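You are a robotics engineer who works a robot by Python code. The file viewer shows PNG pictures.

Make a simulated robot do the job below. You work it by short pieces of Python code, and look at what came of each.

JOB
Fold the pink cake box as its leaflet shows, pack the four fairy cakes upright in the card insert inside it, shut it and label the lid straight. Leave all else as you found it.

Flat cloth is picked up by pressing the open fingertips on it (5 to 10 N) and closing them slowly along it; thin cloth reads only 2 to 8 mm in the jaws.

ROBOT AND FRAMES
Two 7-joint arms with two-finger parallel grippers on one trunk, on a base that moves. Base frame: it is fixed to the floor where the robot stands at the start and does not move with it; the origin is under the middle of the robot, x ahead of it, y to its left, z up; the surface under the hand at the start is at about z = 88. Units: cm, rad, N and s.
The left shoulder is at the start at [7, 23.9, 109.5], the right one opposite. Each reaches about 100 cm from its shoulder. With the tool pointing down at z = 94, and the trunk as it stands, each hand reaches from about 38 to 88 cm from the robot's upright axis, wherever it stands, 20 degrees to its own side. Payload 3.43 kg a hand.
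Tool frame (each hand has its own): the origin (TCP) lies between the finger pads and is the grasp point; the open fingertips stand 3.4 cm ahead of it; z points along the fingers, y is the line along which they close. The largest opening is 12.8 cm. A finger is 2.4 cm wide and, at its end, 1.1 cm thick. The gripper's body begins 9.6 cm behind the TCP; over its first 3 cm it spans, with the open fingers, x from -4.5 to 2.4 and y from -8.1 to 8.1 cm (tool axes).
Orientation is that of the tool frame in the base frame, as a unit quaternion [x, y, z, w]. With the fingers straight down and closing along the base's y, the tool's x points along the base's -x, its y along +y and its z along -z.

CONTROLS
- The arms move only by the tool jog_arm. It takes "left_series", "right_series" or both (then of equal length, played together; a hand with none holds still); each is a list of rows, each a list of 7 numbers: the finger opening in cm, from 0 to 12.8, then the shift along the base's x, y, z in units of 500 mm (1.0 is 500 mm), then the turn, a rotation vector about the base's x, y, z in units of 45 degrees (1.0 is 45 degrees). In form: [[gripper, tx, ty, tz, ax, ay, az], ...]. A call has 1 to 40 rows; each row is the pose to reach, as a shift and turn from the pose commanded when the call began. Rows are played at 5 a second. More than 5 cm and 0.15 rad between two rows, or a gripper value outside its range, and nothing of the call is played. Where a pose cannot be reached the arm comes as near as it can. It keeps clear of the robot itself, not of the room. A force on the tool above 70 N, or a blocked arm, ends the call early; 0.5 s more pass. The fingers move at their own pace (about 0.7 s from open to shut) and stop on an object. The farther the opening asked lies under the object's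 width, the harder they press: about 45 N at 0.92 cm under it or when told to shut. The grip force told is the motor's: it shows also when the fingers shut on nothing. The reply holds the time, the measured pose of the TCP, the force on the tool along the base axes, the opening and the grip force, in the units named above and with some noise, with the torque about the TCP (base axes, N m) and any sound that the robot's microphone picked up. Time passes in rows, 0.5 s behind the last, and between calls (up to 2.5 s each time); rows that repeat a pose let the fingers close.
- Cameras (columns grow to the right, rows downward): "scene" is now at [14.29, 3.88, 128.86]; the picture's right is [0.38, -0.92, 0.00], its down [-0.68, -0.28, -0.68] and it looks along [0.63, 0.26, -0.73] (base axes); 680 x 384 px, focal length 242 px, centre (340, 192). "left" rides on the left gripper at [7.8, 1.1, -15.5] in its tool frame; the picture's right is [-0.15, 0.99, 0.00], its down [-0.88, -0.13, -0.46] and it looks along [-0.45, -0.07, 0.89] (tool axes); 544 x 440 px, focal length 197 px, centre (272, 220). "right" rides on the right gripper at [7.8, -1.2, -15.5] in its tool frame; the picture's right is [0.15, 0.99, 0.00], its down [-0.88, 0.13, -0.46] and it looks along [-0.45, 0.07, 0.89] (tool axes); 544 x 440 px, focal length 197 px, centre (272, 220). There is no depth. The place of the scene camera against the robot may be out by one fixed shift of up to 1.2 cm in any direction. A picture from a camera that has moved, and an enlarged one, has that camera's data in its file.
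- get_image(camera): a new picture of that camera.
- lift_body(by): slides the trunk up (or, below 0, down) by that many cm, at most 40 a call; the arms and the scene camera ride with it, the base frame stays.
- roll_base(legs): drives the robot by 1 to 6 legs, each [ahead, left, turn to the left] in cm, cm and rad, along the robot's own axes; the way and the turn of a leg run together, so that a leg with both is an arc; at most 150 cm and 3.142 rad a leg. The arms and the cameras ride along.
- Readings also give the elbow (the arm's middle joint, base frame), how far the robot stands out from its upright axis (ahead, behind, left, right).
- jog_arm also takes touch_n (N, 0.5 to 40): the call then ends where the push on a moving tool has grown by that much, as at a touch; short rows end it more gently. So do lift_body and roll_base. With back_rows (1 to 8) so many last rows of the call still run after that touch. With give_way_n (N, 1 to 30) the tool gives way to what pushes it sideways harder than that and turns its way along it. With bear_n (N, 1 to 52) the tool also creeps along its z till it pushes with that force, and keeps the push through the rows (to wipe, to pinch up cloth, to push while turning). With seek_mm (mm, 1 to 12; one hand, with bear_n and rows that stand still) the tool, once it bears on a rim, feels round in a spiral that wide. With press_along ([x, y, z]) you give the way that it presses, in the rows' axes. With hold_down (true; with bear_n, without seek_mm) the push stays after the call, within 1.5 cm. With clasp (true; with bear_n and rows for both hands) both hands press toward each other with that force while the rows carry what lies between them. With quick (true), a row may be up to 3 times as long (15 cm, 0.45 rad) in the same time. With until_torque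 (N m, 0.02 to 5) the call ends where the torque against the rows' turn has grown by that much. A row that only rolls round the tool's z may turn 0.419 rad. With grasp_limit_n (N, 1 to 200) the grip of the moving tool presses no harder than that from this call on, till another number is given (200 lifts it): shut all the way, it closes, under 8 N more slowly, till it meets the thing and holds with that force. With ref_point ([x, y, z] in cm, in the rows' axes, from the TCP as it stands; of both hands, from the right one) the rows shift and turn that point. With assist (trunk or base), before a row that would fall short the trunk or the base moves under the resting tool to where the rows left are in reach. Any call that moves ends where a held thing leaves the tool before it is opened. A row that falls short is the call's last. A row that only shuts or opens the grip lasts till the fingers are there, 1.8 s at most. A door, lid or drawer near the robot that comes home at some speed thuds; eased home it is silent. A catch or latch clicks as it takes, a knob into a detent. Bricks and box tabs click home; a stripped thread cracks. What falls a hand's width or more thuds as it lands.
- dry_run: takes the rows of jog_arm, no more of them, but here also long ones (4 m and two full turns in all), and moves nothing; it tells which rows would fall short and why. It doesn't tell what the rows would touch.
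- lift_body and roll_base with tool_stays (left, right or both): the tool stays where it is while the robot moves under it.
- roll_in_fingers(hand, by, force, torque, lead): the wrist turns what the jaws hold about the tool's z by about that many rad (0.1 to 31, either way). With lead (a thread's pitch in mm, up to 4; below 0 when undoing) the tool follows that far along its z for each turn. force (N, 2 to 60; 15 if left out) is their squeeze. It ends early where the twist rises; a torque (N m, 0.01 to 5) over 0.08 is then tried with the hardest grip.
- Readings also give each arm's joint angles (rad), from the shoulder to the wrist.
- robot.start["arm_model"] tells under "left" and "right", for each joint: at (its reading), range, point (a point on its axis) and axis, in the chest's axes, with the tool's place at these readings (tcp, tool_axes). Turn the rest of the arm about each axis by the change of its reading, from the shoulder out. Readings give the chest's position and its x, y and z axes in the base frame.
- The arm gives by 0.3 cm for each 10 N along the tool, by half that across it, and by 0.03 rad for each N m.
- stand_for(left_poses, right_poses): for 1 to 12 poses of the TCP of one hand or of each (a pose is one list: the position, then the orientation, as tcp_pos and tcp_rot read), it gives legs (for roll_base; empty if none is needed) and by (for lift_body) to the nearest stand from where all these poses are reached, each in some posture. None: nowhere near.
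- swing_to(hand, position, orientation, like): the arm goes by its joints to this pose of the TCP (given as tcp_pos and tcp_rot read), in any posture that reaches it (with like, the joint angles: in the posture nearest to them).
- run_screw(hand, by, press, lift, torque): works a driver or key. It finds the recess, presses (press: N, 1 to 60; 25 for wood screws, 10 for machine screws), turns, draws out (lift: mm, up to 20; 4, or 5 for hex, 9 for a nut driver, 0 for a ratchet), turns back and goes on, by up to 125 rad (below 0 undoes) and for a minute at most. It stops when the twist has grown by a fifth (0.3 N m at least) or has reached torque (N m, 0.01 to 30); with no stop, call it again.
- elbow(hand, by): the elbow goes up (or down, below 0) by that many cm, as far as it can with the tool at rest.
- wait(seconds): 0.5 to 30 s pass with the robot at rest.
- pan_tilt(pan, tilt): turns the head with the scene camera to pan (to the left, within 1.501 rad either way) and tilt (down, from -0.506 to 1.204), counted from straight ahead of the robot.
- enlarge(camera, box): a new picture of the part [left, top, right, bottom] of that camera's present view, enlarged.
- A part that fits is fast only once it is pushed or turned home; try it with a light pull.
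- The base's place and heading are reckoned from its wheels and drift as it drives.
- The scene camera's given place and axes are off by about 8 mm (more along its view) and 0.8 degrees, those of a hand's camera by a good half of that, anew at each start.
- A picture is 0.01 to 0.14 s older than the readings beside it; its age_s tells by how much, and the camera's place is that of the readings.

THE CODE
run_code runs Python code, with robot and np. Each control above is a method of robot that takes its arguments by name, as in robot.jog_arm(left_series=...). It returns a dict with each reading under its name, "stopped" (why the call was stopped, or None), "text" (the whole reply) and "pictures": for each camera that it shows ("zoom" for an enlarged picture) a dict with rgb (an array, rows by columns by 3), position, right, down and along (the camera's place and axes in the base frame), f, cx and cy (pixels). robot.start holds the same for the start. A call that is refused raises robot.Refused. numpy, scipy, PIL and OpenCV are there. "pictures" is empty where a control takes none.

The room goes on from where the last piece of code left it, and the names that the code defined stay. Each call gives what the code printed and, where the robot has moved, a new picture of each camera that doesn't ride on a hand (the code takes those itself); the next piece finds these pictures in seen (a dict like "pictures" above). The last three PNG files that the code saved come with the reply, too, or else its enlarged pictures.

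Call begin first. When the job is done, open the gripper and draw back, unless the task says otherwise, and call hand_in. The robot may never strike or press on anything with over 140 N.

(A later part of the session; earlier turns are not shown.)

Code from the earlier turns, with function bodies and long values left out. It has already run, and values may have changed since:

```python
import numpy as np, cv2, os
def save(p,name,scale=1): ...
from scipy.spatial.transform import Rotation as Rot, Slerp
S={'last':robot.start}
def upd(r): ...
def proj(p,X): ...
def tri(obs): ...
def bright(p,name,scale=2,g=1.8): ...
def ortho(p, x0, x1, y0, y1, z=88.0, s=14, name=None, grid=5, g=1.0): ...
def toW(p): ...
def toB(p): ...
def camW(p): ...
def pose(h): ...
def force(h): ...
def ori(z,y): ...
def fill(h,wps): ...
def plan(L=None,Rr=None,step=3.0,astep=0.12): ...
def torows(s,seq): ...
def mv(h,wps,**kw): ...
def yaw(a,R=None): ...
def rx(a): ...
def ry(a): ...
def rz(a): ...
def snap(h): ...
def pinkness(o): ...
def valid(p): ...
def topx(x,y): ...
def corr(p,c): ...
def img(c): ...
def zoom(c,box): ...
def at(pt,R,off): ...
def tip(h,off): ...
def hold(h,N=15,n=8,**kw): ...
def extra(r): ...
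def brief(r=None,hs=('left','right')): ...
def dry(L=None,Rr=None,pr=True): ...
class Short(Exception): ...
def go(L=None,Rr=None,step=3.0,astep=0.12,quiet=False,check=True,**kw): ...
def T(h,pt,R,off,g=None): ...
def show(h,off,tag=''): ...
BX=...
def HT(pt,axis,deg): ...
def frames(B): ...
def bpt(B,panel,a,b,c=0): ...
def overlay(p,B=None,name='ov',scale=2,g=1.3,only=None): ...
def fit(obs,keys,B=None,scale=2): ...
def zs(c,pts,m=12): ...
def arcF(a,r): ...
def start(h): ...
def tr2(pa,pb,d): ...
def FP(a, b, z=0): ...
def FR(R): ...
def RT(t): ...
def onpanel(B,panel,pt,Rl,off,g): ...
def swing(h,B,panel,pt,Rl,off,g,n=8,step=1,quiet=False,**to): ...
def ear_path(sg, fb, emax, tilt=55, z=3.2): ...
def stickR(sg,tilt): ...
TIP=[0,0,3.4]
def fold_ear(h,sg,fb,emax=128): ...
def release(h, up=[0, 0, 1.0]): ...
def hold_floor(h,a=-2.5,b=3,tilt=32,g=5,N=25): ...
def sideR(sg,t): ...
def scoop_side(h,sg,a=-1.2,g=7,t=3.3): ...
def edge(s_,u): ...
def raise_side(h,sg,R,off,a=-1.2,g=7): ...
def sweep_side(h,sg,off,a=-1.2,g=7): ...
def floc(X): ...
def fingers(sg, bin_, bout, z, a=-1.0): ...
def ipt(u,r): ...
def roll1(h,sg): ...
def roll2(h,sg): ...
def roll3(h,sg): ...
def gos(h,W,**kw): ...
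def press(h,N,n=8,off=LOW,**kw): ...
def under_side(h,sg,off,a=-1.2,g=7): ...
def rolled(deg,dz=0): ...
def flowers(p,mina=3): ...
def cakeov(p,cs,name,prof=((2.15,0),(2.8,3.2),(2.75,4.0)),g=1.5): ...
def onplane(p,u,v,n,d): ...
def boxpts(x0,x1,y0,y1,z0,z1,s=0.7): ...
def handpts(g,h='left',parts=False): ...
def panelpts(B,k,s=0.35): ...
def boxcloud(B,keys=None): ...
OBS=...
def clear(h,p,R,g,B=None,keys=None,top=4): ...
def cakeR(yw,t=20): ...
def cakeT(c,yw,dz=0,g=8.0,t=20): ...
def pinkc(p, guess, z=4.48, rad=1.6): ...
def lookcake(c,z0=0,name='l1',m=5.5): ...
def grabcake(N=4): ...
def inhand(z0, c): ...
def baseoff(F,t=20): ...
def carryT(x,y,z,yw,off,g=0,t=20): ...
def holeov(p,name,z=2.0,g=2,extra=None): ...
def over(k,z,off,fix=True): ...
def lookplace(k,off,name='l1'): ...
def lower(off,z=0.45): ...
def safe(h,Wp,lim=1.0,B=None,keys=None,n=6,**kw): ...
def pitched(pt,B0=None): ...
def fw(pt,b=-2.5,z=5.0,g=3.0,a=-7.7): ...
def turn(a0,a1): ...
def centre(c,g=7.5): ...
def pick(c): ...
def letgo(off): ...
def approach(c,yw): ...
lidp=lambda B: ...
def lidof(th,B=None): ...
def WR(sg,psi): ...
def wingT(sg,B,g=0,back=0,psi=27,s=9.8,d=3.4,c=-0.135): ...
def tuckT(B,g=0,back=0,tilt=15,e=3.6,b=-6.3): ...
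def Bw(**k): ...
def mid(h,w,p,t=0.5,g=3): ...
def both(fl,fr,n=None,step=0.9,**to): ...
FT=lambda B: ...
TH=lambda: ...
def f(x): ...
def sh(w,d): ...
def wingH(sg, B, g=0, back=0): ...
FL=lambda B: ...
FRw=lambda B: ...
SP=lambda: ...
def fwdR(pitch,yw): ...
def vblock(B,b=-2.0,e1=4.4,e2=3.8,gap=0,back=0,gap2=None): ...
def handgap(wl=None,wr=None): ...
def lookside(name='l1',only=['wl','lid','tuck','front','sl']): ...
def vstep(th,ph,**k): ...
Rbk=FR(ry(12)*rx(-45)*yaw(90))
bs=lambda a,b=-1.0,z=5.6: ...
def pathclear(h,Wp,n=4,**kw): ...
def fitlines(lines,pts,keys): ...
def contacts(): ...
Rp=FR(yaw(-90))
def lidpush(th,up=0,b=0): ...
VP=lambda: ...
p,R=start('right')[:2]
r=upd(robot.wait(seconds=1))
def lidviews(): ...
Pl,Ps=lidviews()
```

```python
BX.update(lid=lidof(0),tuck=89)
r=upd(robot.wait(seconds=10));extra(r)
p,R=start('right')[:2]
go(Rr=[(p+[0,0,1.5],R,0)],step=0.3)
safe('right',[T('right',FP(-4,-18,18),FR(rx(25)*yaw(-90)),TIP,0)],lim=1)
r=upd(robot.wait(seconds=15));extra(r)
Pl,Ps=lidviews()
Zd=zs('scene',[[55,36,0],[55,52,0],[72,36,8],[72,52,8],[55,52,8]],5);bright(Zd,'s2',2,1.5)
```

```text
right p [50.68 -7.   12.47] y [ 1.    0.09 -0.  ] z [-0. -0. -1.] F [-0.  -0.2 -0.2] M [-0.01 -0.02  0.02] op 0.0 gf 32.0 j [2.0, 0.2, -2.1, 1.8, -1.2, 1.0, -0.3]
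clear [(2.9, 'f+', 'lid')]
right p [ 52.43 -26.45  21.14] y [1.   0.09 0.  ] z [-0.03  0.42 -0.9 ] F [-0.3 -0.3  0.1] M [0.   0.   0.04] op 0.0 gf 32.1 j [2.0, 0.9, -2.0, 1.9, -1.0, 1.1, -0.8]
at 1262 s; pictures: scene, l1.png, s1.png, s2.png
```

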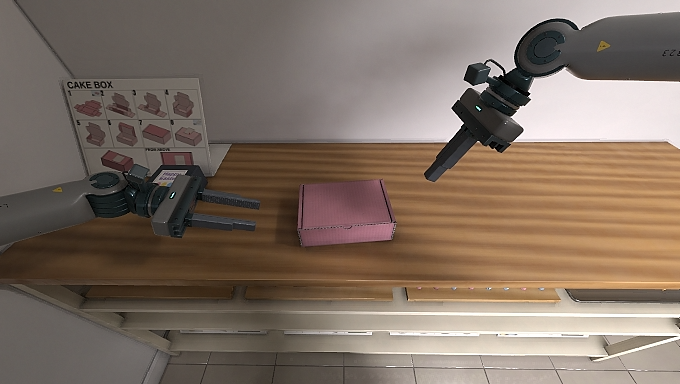

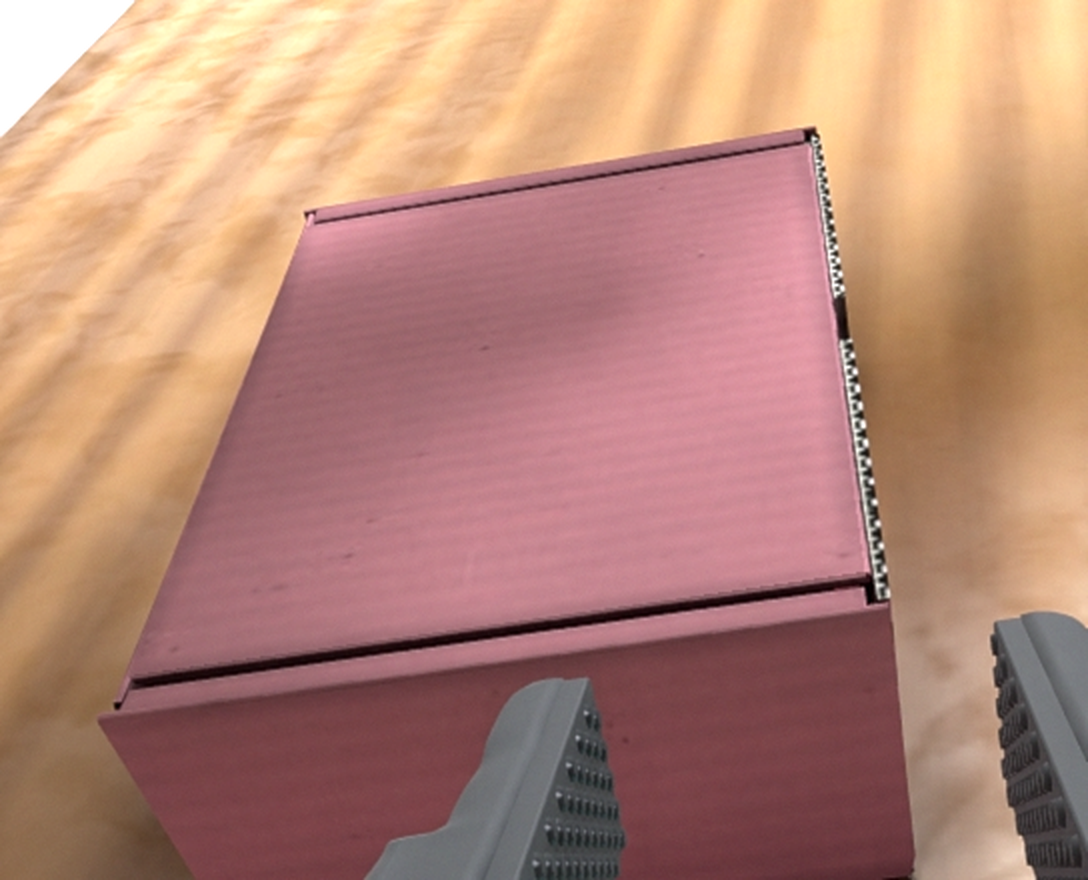

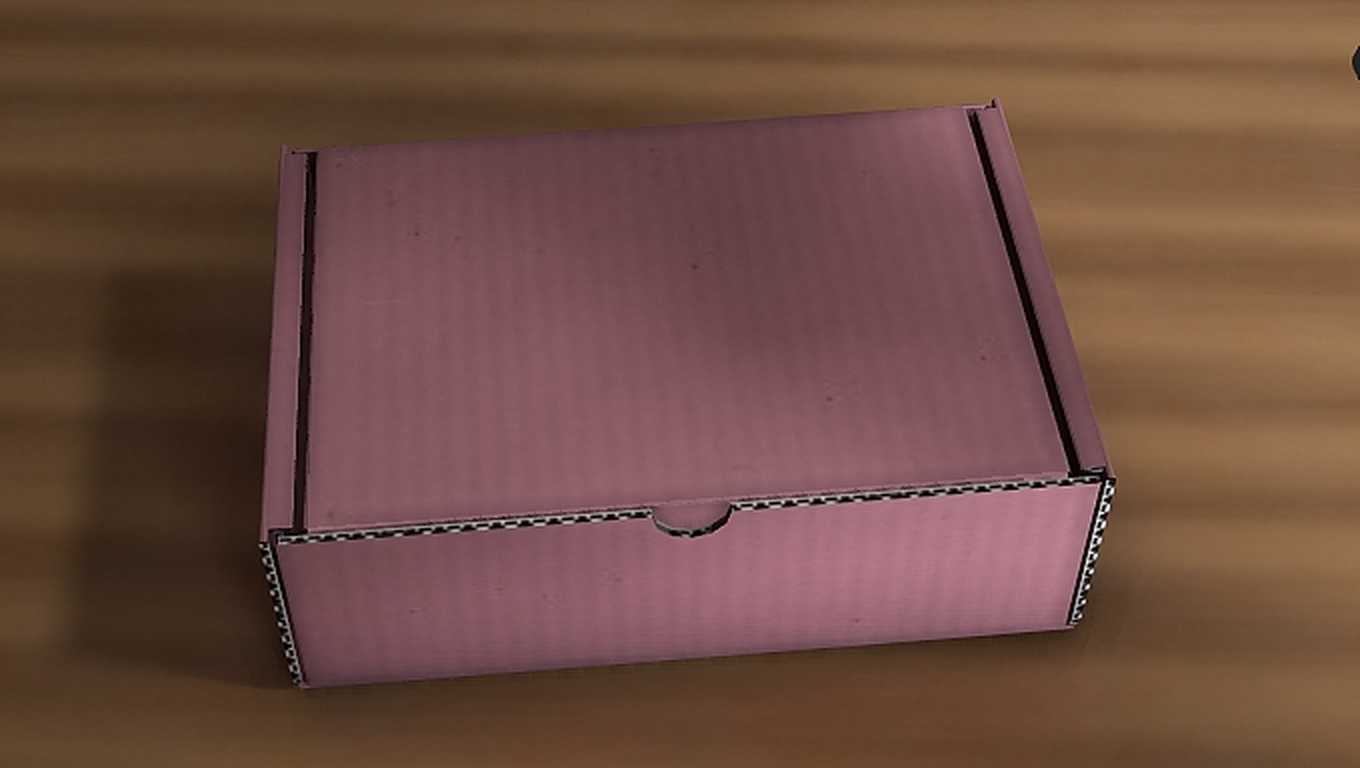

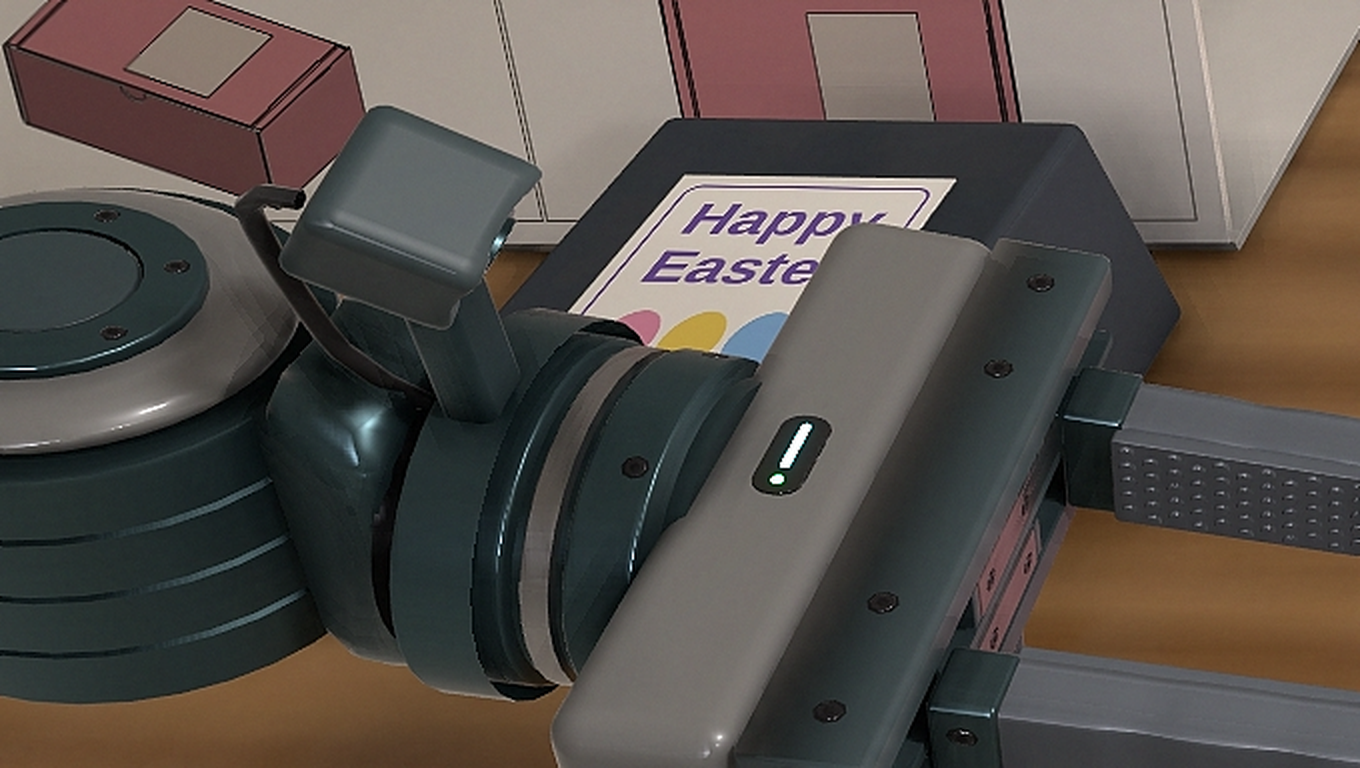

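```python
safe('left',[([46,22,22],rx(-30)*yaw(80),5),([52,42,20],cakeR(20,10),12)],lim=3)
DP=[[55,37,7.5],[55,51,7.5],[72,37,7.5],[72,51,7.5],[58,37,0],[58,51,0]]
D1=zs('left',DP,4);bright(D1,'l1',2,1.5)
safe('left',[([56,31,12],cakeR(85,50),12)],lim=2.5)
D2=zs('left',DP,4);bright(D2,'l2',2,1.5)
D3=zs('scene',DP,4);bright(D3,'s1',2,1.5)
```

```text
clear [(11.0, 'f-', 'sl'), (9.2, 'f-', 'disp')]
left p [51.87 42.   20.1 ] y [-0.34  0.94 -0.01] z [ 0.16  0.05 -0.99] F [ 0.6 -0.5 -0.1] M [ 0.01  0.03 -0.04] op 12.02 gf 0.0 j [1.9, 1.3, -1.7, 1.9, -1.6, 1.6, -2.2]
clear [(5.1, 'f-', 'disp')]
left p [55.92 30.94 12.01] y [-1.    0.09  0.  ] z [ 0.07  0.76 -0.64] F [-0.5 -0.4 -0.5] M [ 0.01 -0.02 -0.04] op 12.02 gf 0.1 j [1.8, 0.6, -2.2, 1.9, -1.9, 1.9, -0.4]
at 1270 s; pictures: scene, l1.png, l2.png, s1.png
```

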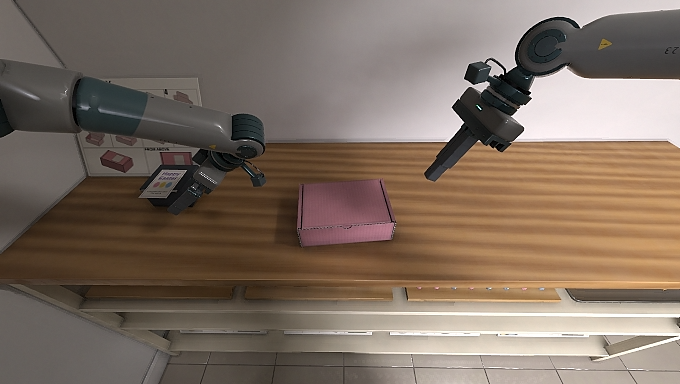

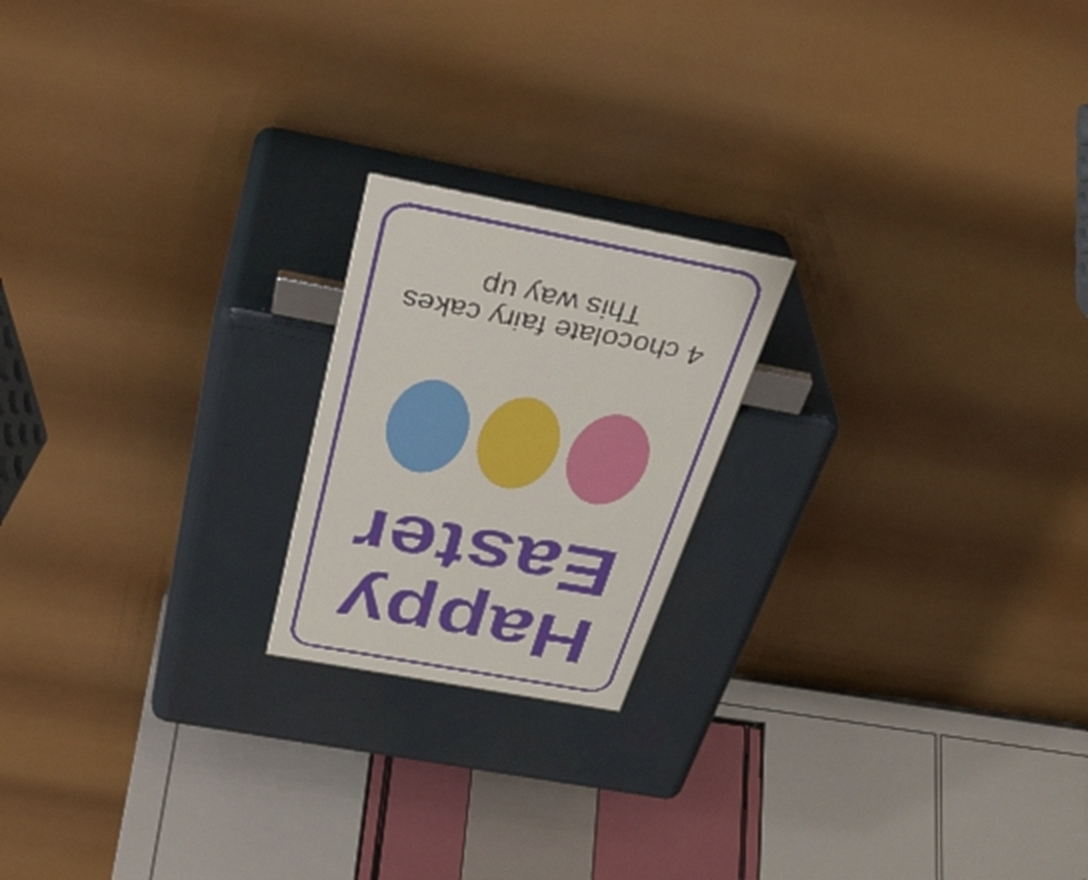

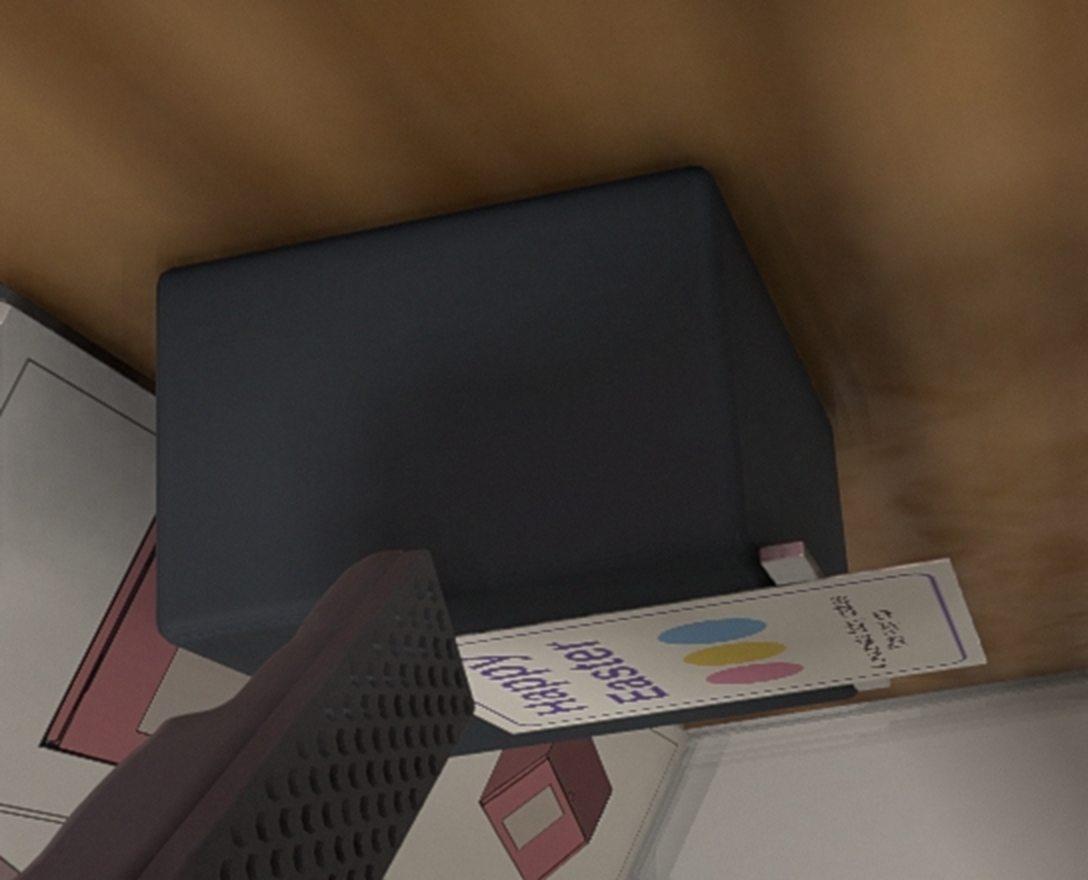

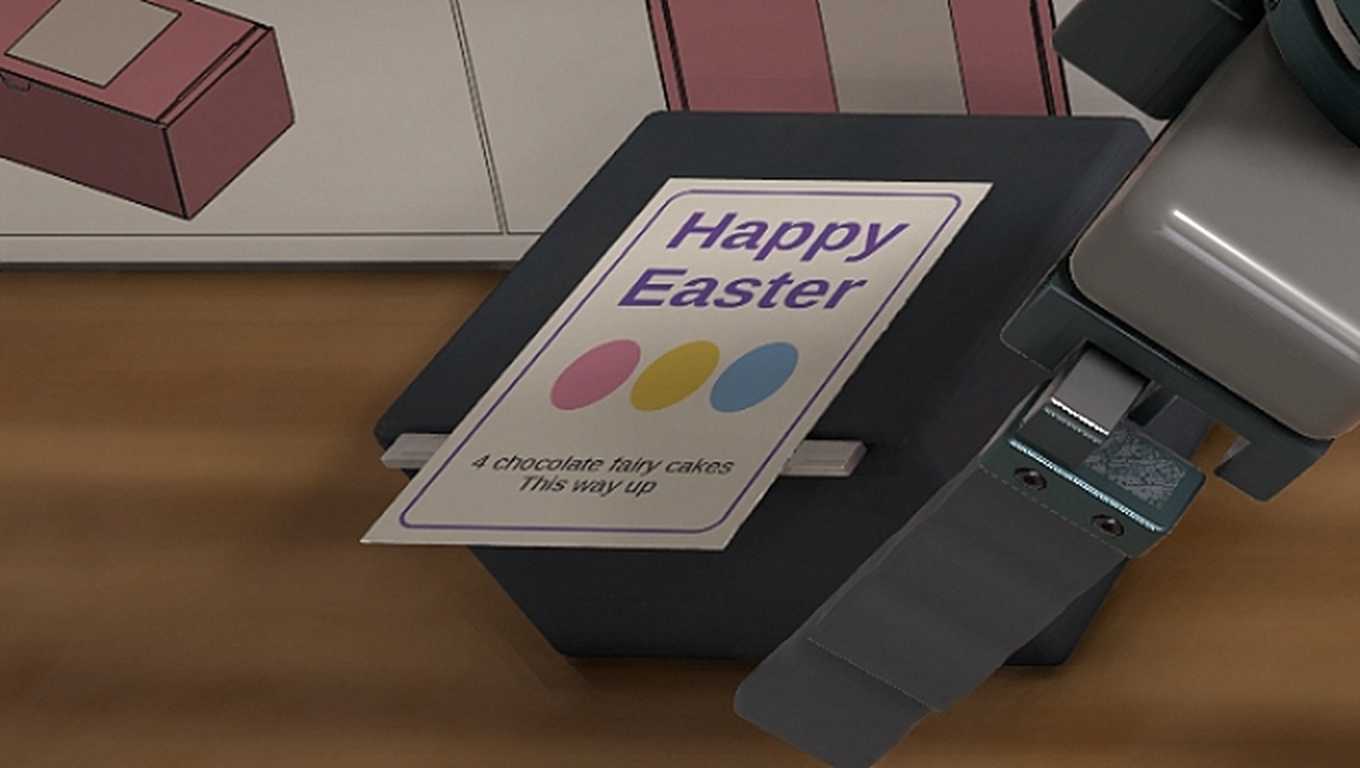

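```python
def t3(*o):
    X,e=tri([(p,u/2,v/2) for p,(u,v) in o]);return np.round(X,2),round(float(np.abs(e).max()),1)
LC={'nr':t3((D1,(369,173)),(D2,(948,560)),(D3,(724,548))),'nl':t3((D1,(796,260)),(D2,(986,663)),(D3,(361,541))),
'fr':t3((D1,(266,654)),(D3,(994,183))),'fl':t3((D1,(621,710)),(D2,(519,731)),(D3,(669,179))),
'bar_r':t3((D1,(277,279)),(D2,(806,555)),(D3,(855,454))),'bar_l':t3((D1,(811,379)),(D2,(890,682)),(D3,(383,452)))}
for k,v in LC.items(): print(k,v)
safe('left',[([58,40,20],cakeR(10,25),12.5),([66,47,17],cakeR(0,30),12.5)],lim=2)
Lf=zs('left',[[73.5,38,0.5],[73.5,58,0.5],[79,38,9.5],[79,58,9.5]],4);bright(Lf,'l1',2,1.5)
```

```text
nr (array([56.3 , 40.36,  7.5 ]), 3.3)
nl (array([56.52, 47.99,  7.51]), 2.7)
fr (array([67.74, 40.04,  7.58]), 2.2)
fl (array([67.85, 47.68,  7.55]), 3.7)
bar_r (array([58.75, 39.02,  7.49]), 5.3)
bar_l (array([59.  , 49.07,  7.42]), 2.8)
clear [(5.7, 'f-', 'disp'), (5.8, 'f-', 'disp')]
left p [65.89 47.08 17.09] y [ 0.  1. -0.] z [ 0.49 -0.   -0.87] F [0.  0.2 0.4] M [0.02 0.03 0.02] op 12.41 gf 0.1 j [2.0, 1.2, -2.1, 1.6, -1.6, 0.9, -2.7]
at 1274 s; pictures: scene, l1.png
```

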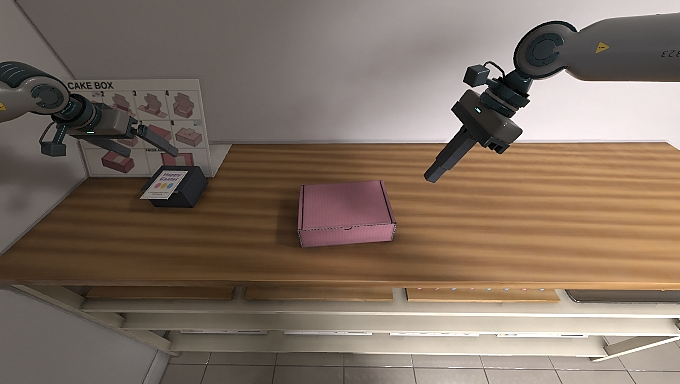

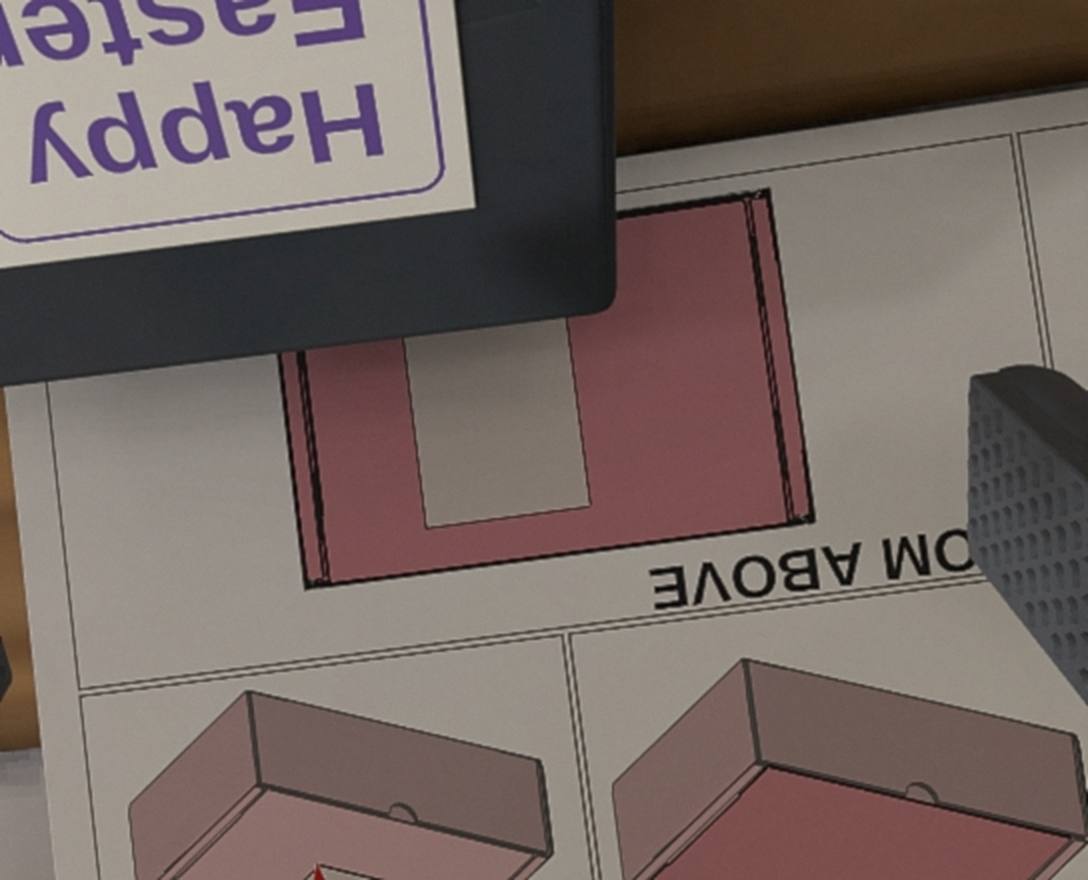

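```python
import inspect
print(BX)
print(OBS)
p=img('left'); bright(p,'l.png',2,1.0)
p=img('scene'); bright(p,'s.png',2,1.0)
```

```text
{'x': 54.79795556874724, 'y': -6.675527433444006, 'yaw': 5.209648022905146, 'front': 90.47747129566274, 'back': 91.33701993500635, 'lid': 88.66298006499365, 'tuck': 89, 'efl': 90, 'efr': 90, 'ebl': 90, 'ebr': 90, 'wl': 90, 'wr': 90, 'sl': 90, 'sr': 90, 'tl': 90, 'tr': 90, 'il': 90, 'ir': 90, 'roll': 0, 'pitch': 0, 'z': 0}
{'leaflet': array([[73.3       , 37.2       ,  0.        ],
       [73.3       , 37.9       ,  0.        ],
       [73.3       , 38.6       ,  0.        ],
       ...,
       [88.69107888, 75.        , 26.33808394],
       [88.69107888, 75.7       , 26.33808394],
       [88.69107888, 76.4       , 26.33808394]], shape=(2280, 3)), 'disp': array([[56.5, 38. ,  0. ],
       [56.5, 38. ,  0.7],
       [56.5, 38. ,  1.4],
       ...,
       [71. , 50. ,  6.3],
       [71. , 50. ,  7. ],
       [71. , 50. ,  7.7]], shape=(1496, 3))}
at 1274 s; pictures: l.png.png, s.png.png
```

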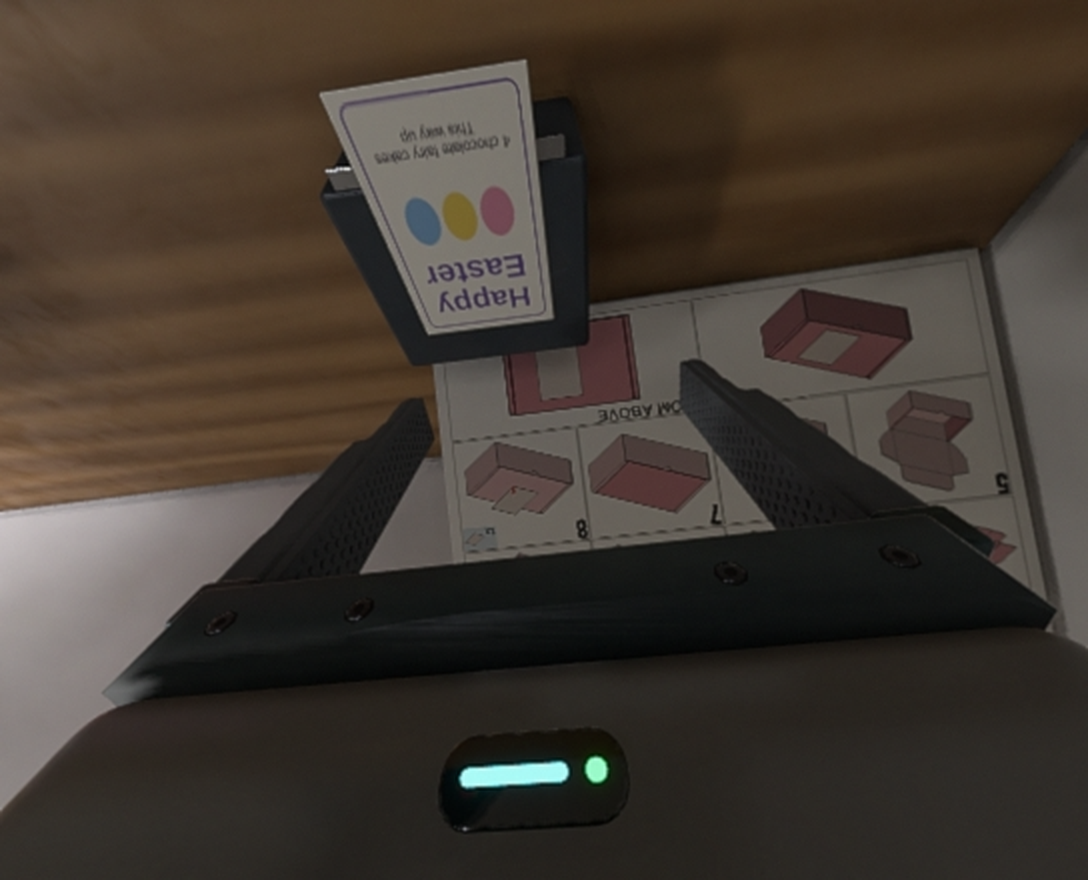

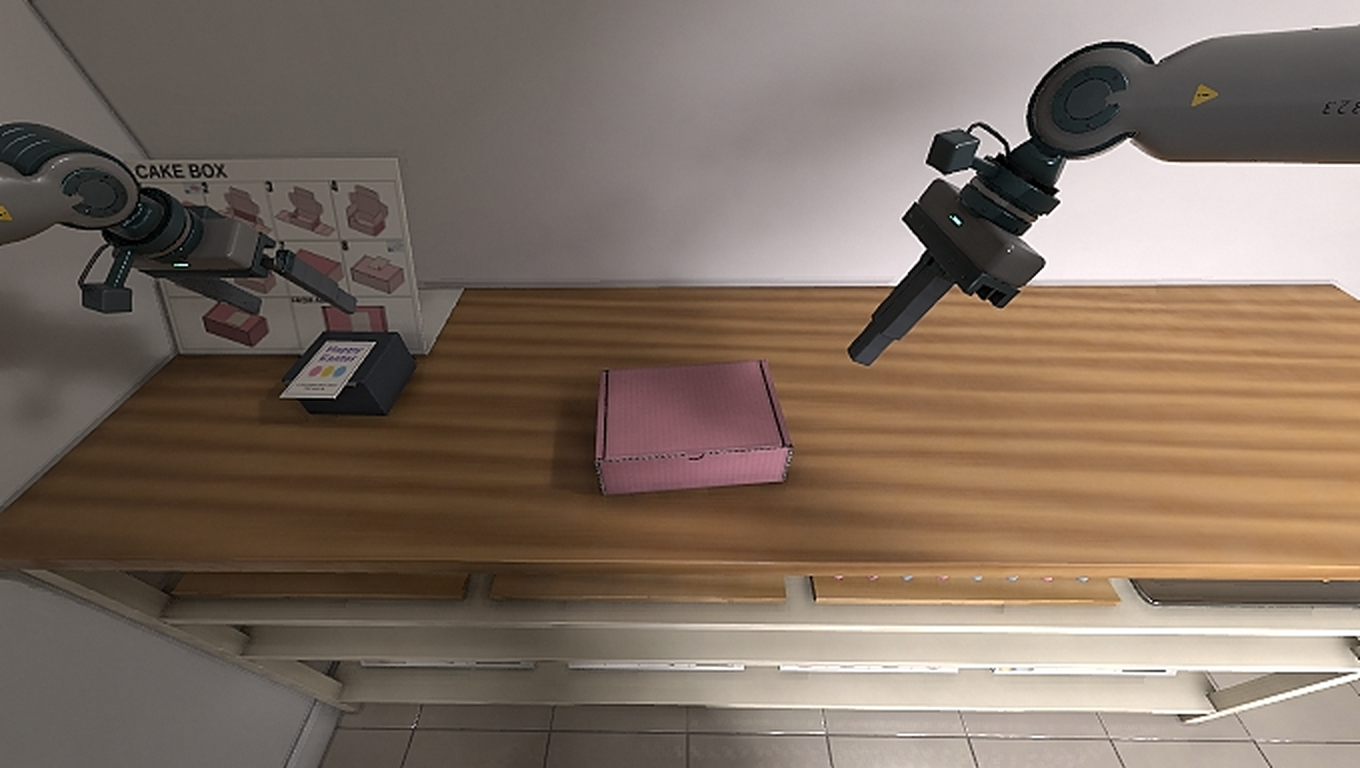

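```python
z=zoom('left',[220,205,300,285]); 
import PIL.Image as I
def saver(z,name,g=1.8,rot=True):
    a=np.clip(z['rgb'].astype(float)*g,0,255).astype(np.uint8)
    if rot: a=a[::-1,::-1]
    I.fromarray(a).save(name)
saver(z,'a.png')
z=zoom('left',[240,140,340,215]); saver(z,'b.png')
z=zoom('scene',[130,150,220,215]); saver(z,'c.png',1.5,False)
print(pose('left'), pose('right'))
```

```text
(array([65.89405565, 47.07790809, 17.09      ]), Rotation.from_matrix(array([[-0.86936427,  0.00262525,  0.49416483],
                            [ 0.00048094,  0.99998991, -0.00446633],
                            [-0.49417157, -0.00364521, -0.86935676]]))) (array([ 52.4793798 , -26.45375769,  21.03      ]), Rotation.from_matrix(array([[-0.08228834,  0.99602115, -0.03421256],
                            [ 0.9022095 ,  0.08903356,  0.42200835],
                            [ 0.42337531,  0.00385947, -0.90594617]])))
at 1274 s; pictures: a.png, b.png, c.png
```

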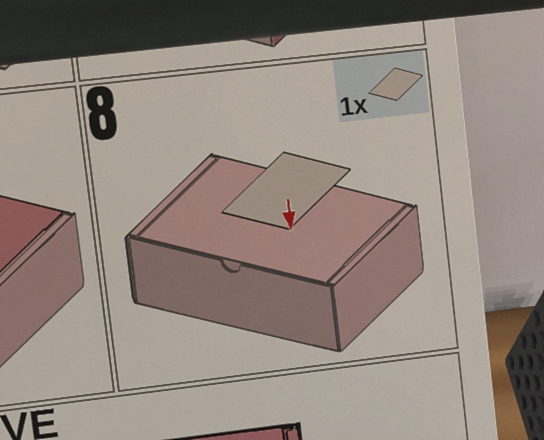

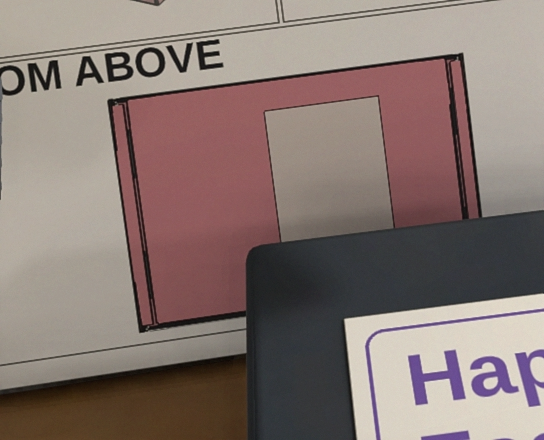

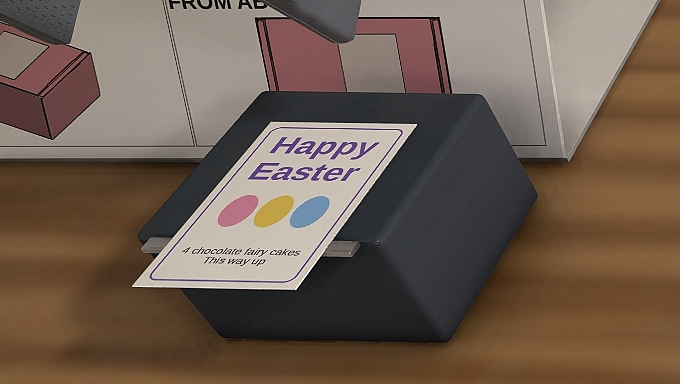

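```python
import pprint
pprint.pprint(robot.start['arm_model'],width=200)
r=robot.wait(seconds=0.5); upd(r)
print(r['text'])
print([k for k in r])
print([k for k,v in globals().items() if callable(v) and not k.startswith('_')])
```

```text
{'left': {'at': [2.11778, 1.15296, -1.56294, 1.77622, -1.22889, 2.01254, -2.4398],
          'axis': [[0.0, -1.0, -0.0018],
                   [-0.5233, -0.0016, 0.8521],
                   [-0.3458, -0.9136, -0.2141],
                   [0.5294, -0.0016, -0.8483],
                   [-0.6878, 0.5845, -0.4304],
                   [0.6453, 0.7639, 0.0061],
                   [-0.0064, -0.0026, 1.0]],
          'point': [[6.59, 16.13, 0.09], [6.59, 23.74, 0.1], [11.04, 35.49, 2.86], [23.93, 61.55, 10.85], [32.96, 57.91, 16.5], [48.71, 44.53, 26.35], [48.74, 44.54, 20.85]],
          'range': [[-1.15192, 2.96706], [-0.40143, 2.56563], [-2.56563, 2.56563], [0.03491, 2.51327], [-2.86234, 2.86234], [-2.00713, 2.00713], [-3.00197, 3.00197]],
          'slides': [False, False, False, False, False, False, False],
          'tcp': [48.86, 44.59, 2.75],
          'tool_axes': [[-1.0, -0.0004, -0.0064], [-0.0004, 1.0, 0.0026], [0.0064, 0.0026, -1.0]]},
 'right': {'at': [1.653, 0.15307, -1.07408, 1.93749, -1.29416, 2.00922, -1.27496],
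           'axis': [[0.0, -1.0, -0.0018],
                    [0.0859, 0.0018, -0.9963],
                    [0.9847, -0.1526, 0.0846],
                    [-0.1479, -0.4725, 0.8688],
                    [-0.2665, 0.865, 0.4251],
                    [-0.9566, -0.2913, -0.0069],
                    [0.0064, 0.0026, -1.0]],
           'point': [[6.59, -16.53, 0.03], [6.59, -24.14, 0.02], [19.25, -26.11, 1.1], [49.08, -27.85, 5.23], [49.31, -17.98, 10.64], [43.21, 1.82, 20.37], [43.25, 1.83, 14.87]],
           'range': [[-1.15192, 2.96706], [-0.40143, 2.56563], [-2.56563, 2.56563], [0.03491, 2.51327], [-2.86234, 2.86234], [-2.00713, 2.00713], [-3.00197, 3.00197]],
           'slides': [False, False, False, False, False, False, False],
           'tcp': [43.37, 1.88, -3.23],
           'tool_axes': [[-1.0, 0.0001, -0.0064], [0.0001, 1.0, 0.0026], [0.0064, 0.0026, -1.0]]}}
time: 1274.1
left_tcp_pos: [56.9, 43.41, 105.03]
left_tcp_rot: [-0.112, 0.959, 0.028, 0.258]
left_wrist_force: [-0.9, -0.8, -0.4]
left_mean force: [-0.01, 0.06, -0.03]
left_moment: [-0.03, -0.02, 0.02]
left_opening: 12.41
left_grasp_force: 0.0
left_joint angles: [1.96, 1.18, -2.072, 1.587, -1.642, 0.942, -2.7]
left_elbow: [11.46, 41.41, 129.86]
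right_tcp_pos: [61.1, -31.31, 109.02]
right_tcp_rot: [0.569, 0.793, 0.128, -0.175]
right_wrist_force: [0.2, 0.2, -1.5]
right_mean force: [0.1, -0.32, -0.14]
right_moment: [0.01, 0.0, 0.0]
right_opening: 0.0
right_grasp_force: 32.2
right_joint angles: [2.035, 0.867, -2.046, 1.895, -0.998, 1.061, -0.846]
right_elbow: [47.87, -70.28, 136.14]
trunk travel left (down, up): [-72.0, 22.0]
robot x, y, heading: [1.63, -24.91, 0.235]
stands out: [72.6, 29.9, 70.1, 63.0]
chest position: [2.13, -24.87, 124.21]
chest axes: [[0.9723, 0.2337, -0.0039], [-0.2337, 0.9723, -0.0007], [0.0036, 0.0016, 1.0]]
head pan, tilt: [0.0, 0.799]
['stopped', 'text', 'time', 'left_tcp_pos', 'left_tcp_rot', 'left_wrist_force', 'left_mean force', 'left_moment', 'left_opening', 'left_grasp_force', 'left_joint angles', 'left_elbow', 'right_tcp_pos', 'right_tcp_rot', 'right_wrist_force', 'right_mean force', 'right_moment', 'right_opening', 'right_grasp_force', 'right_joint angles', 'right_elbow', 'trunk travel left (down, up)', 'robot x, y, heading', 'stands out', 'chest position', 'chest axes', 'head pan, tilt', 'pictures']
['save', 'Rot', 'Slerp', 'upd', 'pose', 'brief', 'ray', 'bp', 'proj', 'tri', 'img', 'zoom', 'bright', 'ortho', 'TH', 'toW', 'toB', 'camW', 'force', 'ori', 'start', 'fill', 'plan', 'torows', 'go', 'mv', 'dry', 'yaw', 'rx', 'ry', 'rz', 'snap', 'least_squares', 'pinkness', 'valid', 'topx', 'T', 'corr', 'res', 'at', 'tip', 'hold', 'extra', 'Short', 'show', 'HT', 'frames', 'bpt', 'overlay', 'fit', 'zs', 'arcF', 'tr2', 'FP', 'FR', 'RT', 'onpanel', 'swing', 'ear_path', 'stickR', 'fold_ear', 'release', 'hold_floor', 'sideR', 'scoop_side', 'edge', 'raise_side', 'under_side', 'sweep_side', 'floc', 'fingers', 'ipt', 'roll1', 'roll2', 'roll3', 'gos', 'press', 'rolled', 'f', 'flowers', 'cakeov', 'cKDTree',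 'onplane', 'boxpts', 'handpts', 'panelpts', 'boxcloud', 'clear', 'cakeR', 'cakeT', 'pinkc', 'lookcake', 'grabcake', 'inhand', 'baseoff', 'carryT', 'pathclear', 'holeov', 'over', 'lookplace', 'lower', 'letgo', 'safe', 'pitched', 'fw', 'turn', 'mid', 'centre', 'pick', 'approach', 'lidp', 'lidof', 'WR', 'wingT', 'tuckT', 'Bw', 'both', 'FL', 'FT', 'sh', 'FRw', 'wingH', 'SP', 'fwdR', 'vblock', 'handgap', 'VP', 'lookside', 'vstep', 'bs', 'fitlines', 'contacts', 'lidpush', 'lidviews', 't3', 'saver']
at 1274 s; pictures: scene
```

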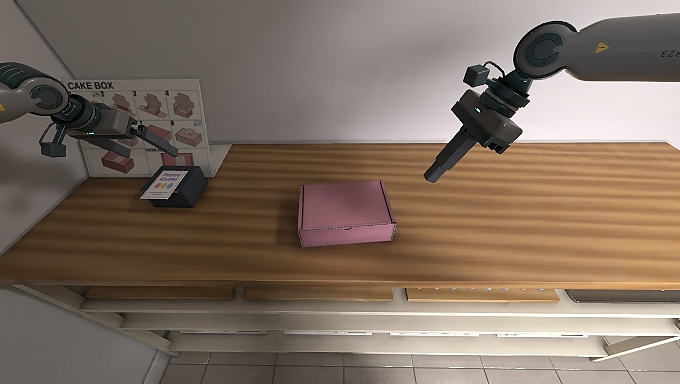

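```python
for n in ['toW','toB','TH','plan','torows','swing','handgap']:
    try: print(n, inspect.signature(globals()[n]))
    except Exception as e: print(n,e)
AM=robot.start['arm_model']
def fk(h,q,full=False):
    m=AM[h]; R=np.eye(3); t=np.zeros(3); pts=[]
    for i in range(7):
        a=np.array(m['axis'][i]); a/=np.linalg.norm(a); p0=np.array(m['point'][i])
        pts.append(R@p0+t)
        Ri=Rot.from_rotvec(a*(q[i]-m['at'][i])).as_matrix()
        t=R@(p0-Ri@p0)+t; R=R@Ri
    P=R@np.array(m['tcp'])+t; A=R@np.array(m['tool_axes']).T
    return (P,A,np.array(pts)) if full else (P,A)
q=np.array(r['left_joint angles']); P,A=fk('left',q)
CA=np.array(r['chest axes']).T; CP=np.array(r['chest position'])
print(CA@P+CP, r['left_tcp_pos']); print(Rot.from_matrix(CA@A).as_quat(), r['left_tcp_rot'])
try: print(toW(CP), toW(np.array(r['left_tcp_pos'])))
except Exception as e: print(e)
hp=handpts(0,'left',parts=True)
print(type(hp))
if isinstance(hp,dict):
    for k,v in hp.items(): print(k,v.min(0),v.max(0))
else:
    for v in hp: 
        try: print(np.array(v).min(0),np.array(v).max(0))
        except Exception as e: print(e)
```

```text
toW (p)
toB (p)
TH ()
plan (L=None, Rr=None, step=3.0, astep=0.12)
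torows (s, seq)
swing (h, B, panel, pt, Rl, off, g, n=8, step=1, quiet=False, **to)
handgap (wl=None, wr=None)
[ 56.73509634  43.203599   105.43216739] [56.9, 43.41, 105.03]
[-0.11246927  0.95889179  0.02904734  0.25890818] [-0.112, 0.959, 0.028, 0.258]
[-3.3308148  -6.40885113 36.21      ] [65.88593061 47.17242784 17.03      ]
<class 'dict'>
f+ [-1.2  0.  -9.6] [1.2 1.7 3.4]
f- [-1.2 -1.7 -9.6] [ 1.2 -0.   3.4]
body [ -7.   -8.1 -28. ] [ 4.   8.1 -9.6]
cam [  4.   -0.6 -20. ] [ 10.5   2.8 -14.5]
at 1274 s; pictures: none, as the robot has not moved
```

```python
from scipy.optimize import least_squares
def ik(h,p,R,chest,q0,w=0.02):
    m=AM[h]; lo=np.array(m['range'])[:,0]; hi=np.array(m['range'])[:,1]
    pl=np.array(p)-np.array(chest); Rm=R.as_matrix()
    q0=np.clip(q0,lo+1e-3,hi-1e-3)
    def f_(q):
        P,A=fk(h,q)
        return np.r_[(P-pl),30*Rot.from_matrix(A@Rm.T).as_rotvec(),w*(q-q0)]
    s=least_squares(f_,q0,bounds=(lo,hi))
    return s.x,np.linalg.norm(s.fun[:6]),np.minimum(s.x-lo,hi-s.x).min()
def labR(pitch,yw,sg):
    z=np.array([np.cos(np.radians(pitch)),0,-np.sin(np.radians(pitch))])
    y=sg*np.array([np.sin(np.radians(pitch)),0,np.cos(np.radians(pitch))])
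    x=np.cross(y,z)
    return Rot.from_euler('z',yw,degrees=True)*Rot.from_matrix(np.array([x,y,z]).T)
rng=np.random.default_rng(0)
def sols(h,p,R,chest,n=30):
    m=AM[h]; lo=np.array(m['range'])[:,0]; hi=np.array(m['range'])[:,1]
    out=[]
    for i in range(n):
        q,e,mg=ik(h,p,R,chest,lo+(hi-lo)*rng.uniform(.15,.85,7))
        if e<0.1: out.append((mg,q))
    out.sort(key=lambda t:-t[0]); return out
np.set_printoptions(precision=2,suppress=True,linewidth=170)
for chest in [(-3.3,-6.4,36),(-14,-6.4,25),(-14,5,20)]:
  for sg in (1,-1):
    R=labR(2,-1.4,sg); p=np.array([58.3,44.2,7.52])-3.4*R.as_matrix()[:,2]
    o=sols('left',p,R,chest,20)
    print(chest,sg,len(o))
    for mg,q in o[:4]:
        print('   ',round(mg,2),q,'elbow',fk('left',q,True)[2][3]+chest)
```

```text
(-3.3, -6.4, 36) 1 18
    0.53 [-0.3   0.8   0.17  1.98  0.01 -0.21 -0.77] elbow [-2.28 48.39  6.94]
    0.53 [-0.29  0.76  0.2   1.98  0.2  -0.21 -0.98] elbow [-2.31 47.4   5.92]
    0.53 [-0.29  0.75  0.21  1.98  0.25 -0.22 -1.04] elbow [-2.31 47.07  5.6 ]
    0.53 [ 1.2   1.43 -2.03  1.98 -1.08 -0.94  0.9 ] elbow [11.27 59.31 31.55]
(-3.3, -6.4, 36) -1 17
    0.53 [-0.3   0.79  0.18  1.98  0.05 -0.21  2.33] elbow [-2.29 48.2   6.74]
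    0.53 [-0.29  0.76  0.2   1.98  0.19 -0.21  2.16] elbow [-2.31 47.4   5.93]
    0.53 [-0.26  0.67  0.27  1.98  0.59 -0.26  1.71] elbow [-2.12 44.68  3.41]
    0.53 [-0.25  0.64  0.29  1.98  0.69 -0.28  1.58] elbow [-1.96 43.67  2.57]
(-14, -6.4, 25) 1 15
    0.61 [ 0.14  1.03 -0.13  1.9   0.1  -0.4  -0.63] elbow [-0.89 53.78  3.3 ]
    0.61 [ 0.13  0.93 -0.02  1.9   0.3  -0.43 -0.92] elbow [-0.74 51.6   0.06]
    0.61 [ 0.53  1.32 -0.82  1.9  -0.54 -0.51  0.31] elbow [ 1.06 58.31 15.33]
    0.61 [ 1.32  1.38 -1.76  1.9  -0.71 -0.64  0.64] elbow [ 3.54 58.76 21.83]
(-14, -6.4, 25) -1 19
    0.61 [ 0.13  0.88  0.02  1.9   0.38 -0.45  2.1 ] elbow [-0.56 50.56 -1.27]
    0.61 [ 0.35  0.26  0.56  1.9   0.8  -0.97  1.04] elbow [  9.2   30.08 -12.41]
    0.61 [ 0.33  0.29  0.53  1.9   0.8  -0.93  1.08] elbow [  8.38  31.28 -12.34]
    0.61 [ 0.29  0.35  0.48  1.9   0.8  -0.88  1.15] elbow [  7.01  33.37 -12.05]
(-14, 5, 20) 1 18
    0.38 [ 0.35  0.27  0.27  2.13  0.45 -1.   -1.68] elbow [  9.77  41.   -17.32]
    0.38 [ 0.33  0.33  0.22  2.13  0.43 -0.97 -1.59] elbow [  8.88  43.51 -16.8 ]
    0.38 [ 0.3   0.57  0.04  2.13  0.32 -0.86 -1.25] elbow [  6.41  51.99 -13.28]
    0.38 [ 0.3   0.71 -0.08  2.13  0.22 -0.81 -1.01] elbow [ 5.48 56.65 -9.9 ]
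(-14, 5, 20) -1 19
    0.38 [ 0.44  0.04  0.46  2.13  0.5  -1.14  1.16] elbow [ 13.51  32.05 -17.27]
    0.38 [ 0.41  0.1   0.41  2.13  0.49 -1.1   1.24] elbow [ 12.42  34.44 -17.58]
    0.38 [ 0.39  0.14  0.37  2.13  0.48 -1.08  1.29] elbow [ 11.71  36.08 -17.66]
    0.38 [ 0.39  0.15  0.37  2.13  0.48 -1.07  1.31] elbow [ 11.54  36.5  -17.66]
at 1274 s; pictures: none, as the robot has not moved
```

```python
qg=np.array([1.2,1.43,-2.03,1.98,-1.08,-0.94,-2.24])
for chest in [(-3.3,-6.4,36),(-10,-6.4,36),(-10,-20,36),(-10,-26,32),(-14,-30,30)]:
    R=labR(10,5.2,-1); p=np.array([51.3,-9,9])-3.4*R.as_matrix()[:,2]
    q,e,mg=ik('left',p,R,chest,qg)
    print(chest,q,round(e,2),round(mg,2),'elbow',fk('left',q,True)[2][3]+chest)
safe('left',[([58,40,22],cakeR(10,25),6),([48,40,30],cakeR(10,40),4)])
r=robot.wait(seconds=0.5); upd(r)
q0=np.array(r['left_joint angles']); print(q0)
chest=toW(np.array(r['chest position'])); print(chest)
R=labR(5,-1.4,-1); p1=np.array([50,44,26])
q1,e,mg=ik('left',p1,R,chest,qg); print(q1,e,mg)
for s in np.linspace(0,1,7):
    P,A,pts=fk('left',q0+(q1-q0)*s,True); print(P+chest,A[:,2],pts[3]+chest)
```

```text
(-3.3, -6.4, 36) [ 1.04  0.2  -1.84  2.16 -0.43 -2.01 -3.  ] 4.47 0.0 elbow [39.76 22.77 14.06]
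(-10, -6.4, 36) [ 1.11  0.16 -1.8   2.04 -0.32 -2.01 -3.  ] 0.51 0.0 elbow [34.75 21.16 16.74]
(-10, -20, 36) [ 1.13  0.49 -1.85  2.27 -0.38 -1.93 -2.97] 0.0 0.03 elbow [31.81 21.27 18.85]
(-10, -26, 32) [ 1.25  0.65 -1.88  2.4  -0.31 -1.88 -2.93] 0.0 0.07 elbow [30.42 21.33 20.07]
(-14, -30, 30) [ 1.37  0.76 -1.91  2.35 -0.23 -1.7  -2.88] 0.0 0.12 elbow [24.79 21.19 22.68]
clear [(6.6, 'f-', 'disp'), (12.1, 'f+', 'disp')]
left p [47.91 40.02 30.02] y [-0.17  0.98  0.  ] z [ 0.63  0.11 -0.77] F [-0.4 -0.8  0.6] M [0.04 0.   0.02] op 6.9 gf 0.0 j [2.3, 1.5, -1.9, 2.3, -1.9, 1.4, -2.1]
[ 2.3   1.49 -1.93  2.32 -1.86  1.42 -2.14]
[-3.57 -6.35 36.04]
[ 1.2   1.77 -1.55  2.34 -0.46 -0.6  -2.76] 5.9186789273994244e-05 0.1725898878395009
[47.46 39.97 30.55] [ 0.64  0.11 -0.76] [ 8.7  59.82 39.82]
[46.54 31.9  26.33] [ 0.58 -0.28 -0.76] [ 7.51 60.08 37.88]
[45.47 26.07 26.15] [ 0.55 -0.58 -0.6 ] [ 5.84 60.26 36.52]
[45.95 24.22 28.31] [ 0.6  -0.72 -0.35] [ 3.87 60.34 35.84]
[48.06 27.09 30.16] [ 0.75 -0.65 -0.13] [ 1.79 60.33 35.89]
[50.21 34.2  29.58] [ 0.92 -0.39 -0.03] [-0.18 60.23 36.68]
[50. 44. 26.] [ 1.   -0.02 -0.09] [-1.84 60.03 38.16]
at 1277 s; pictures: scene
```

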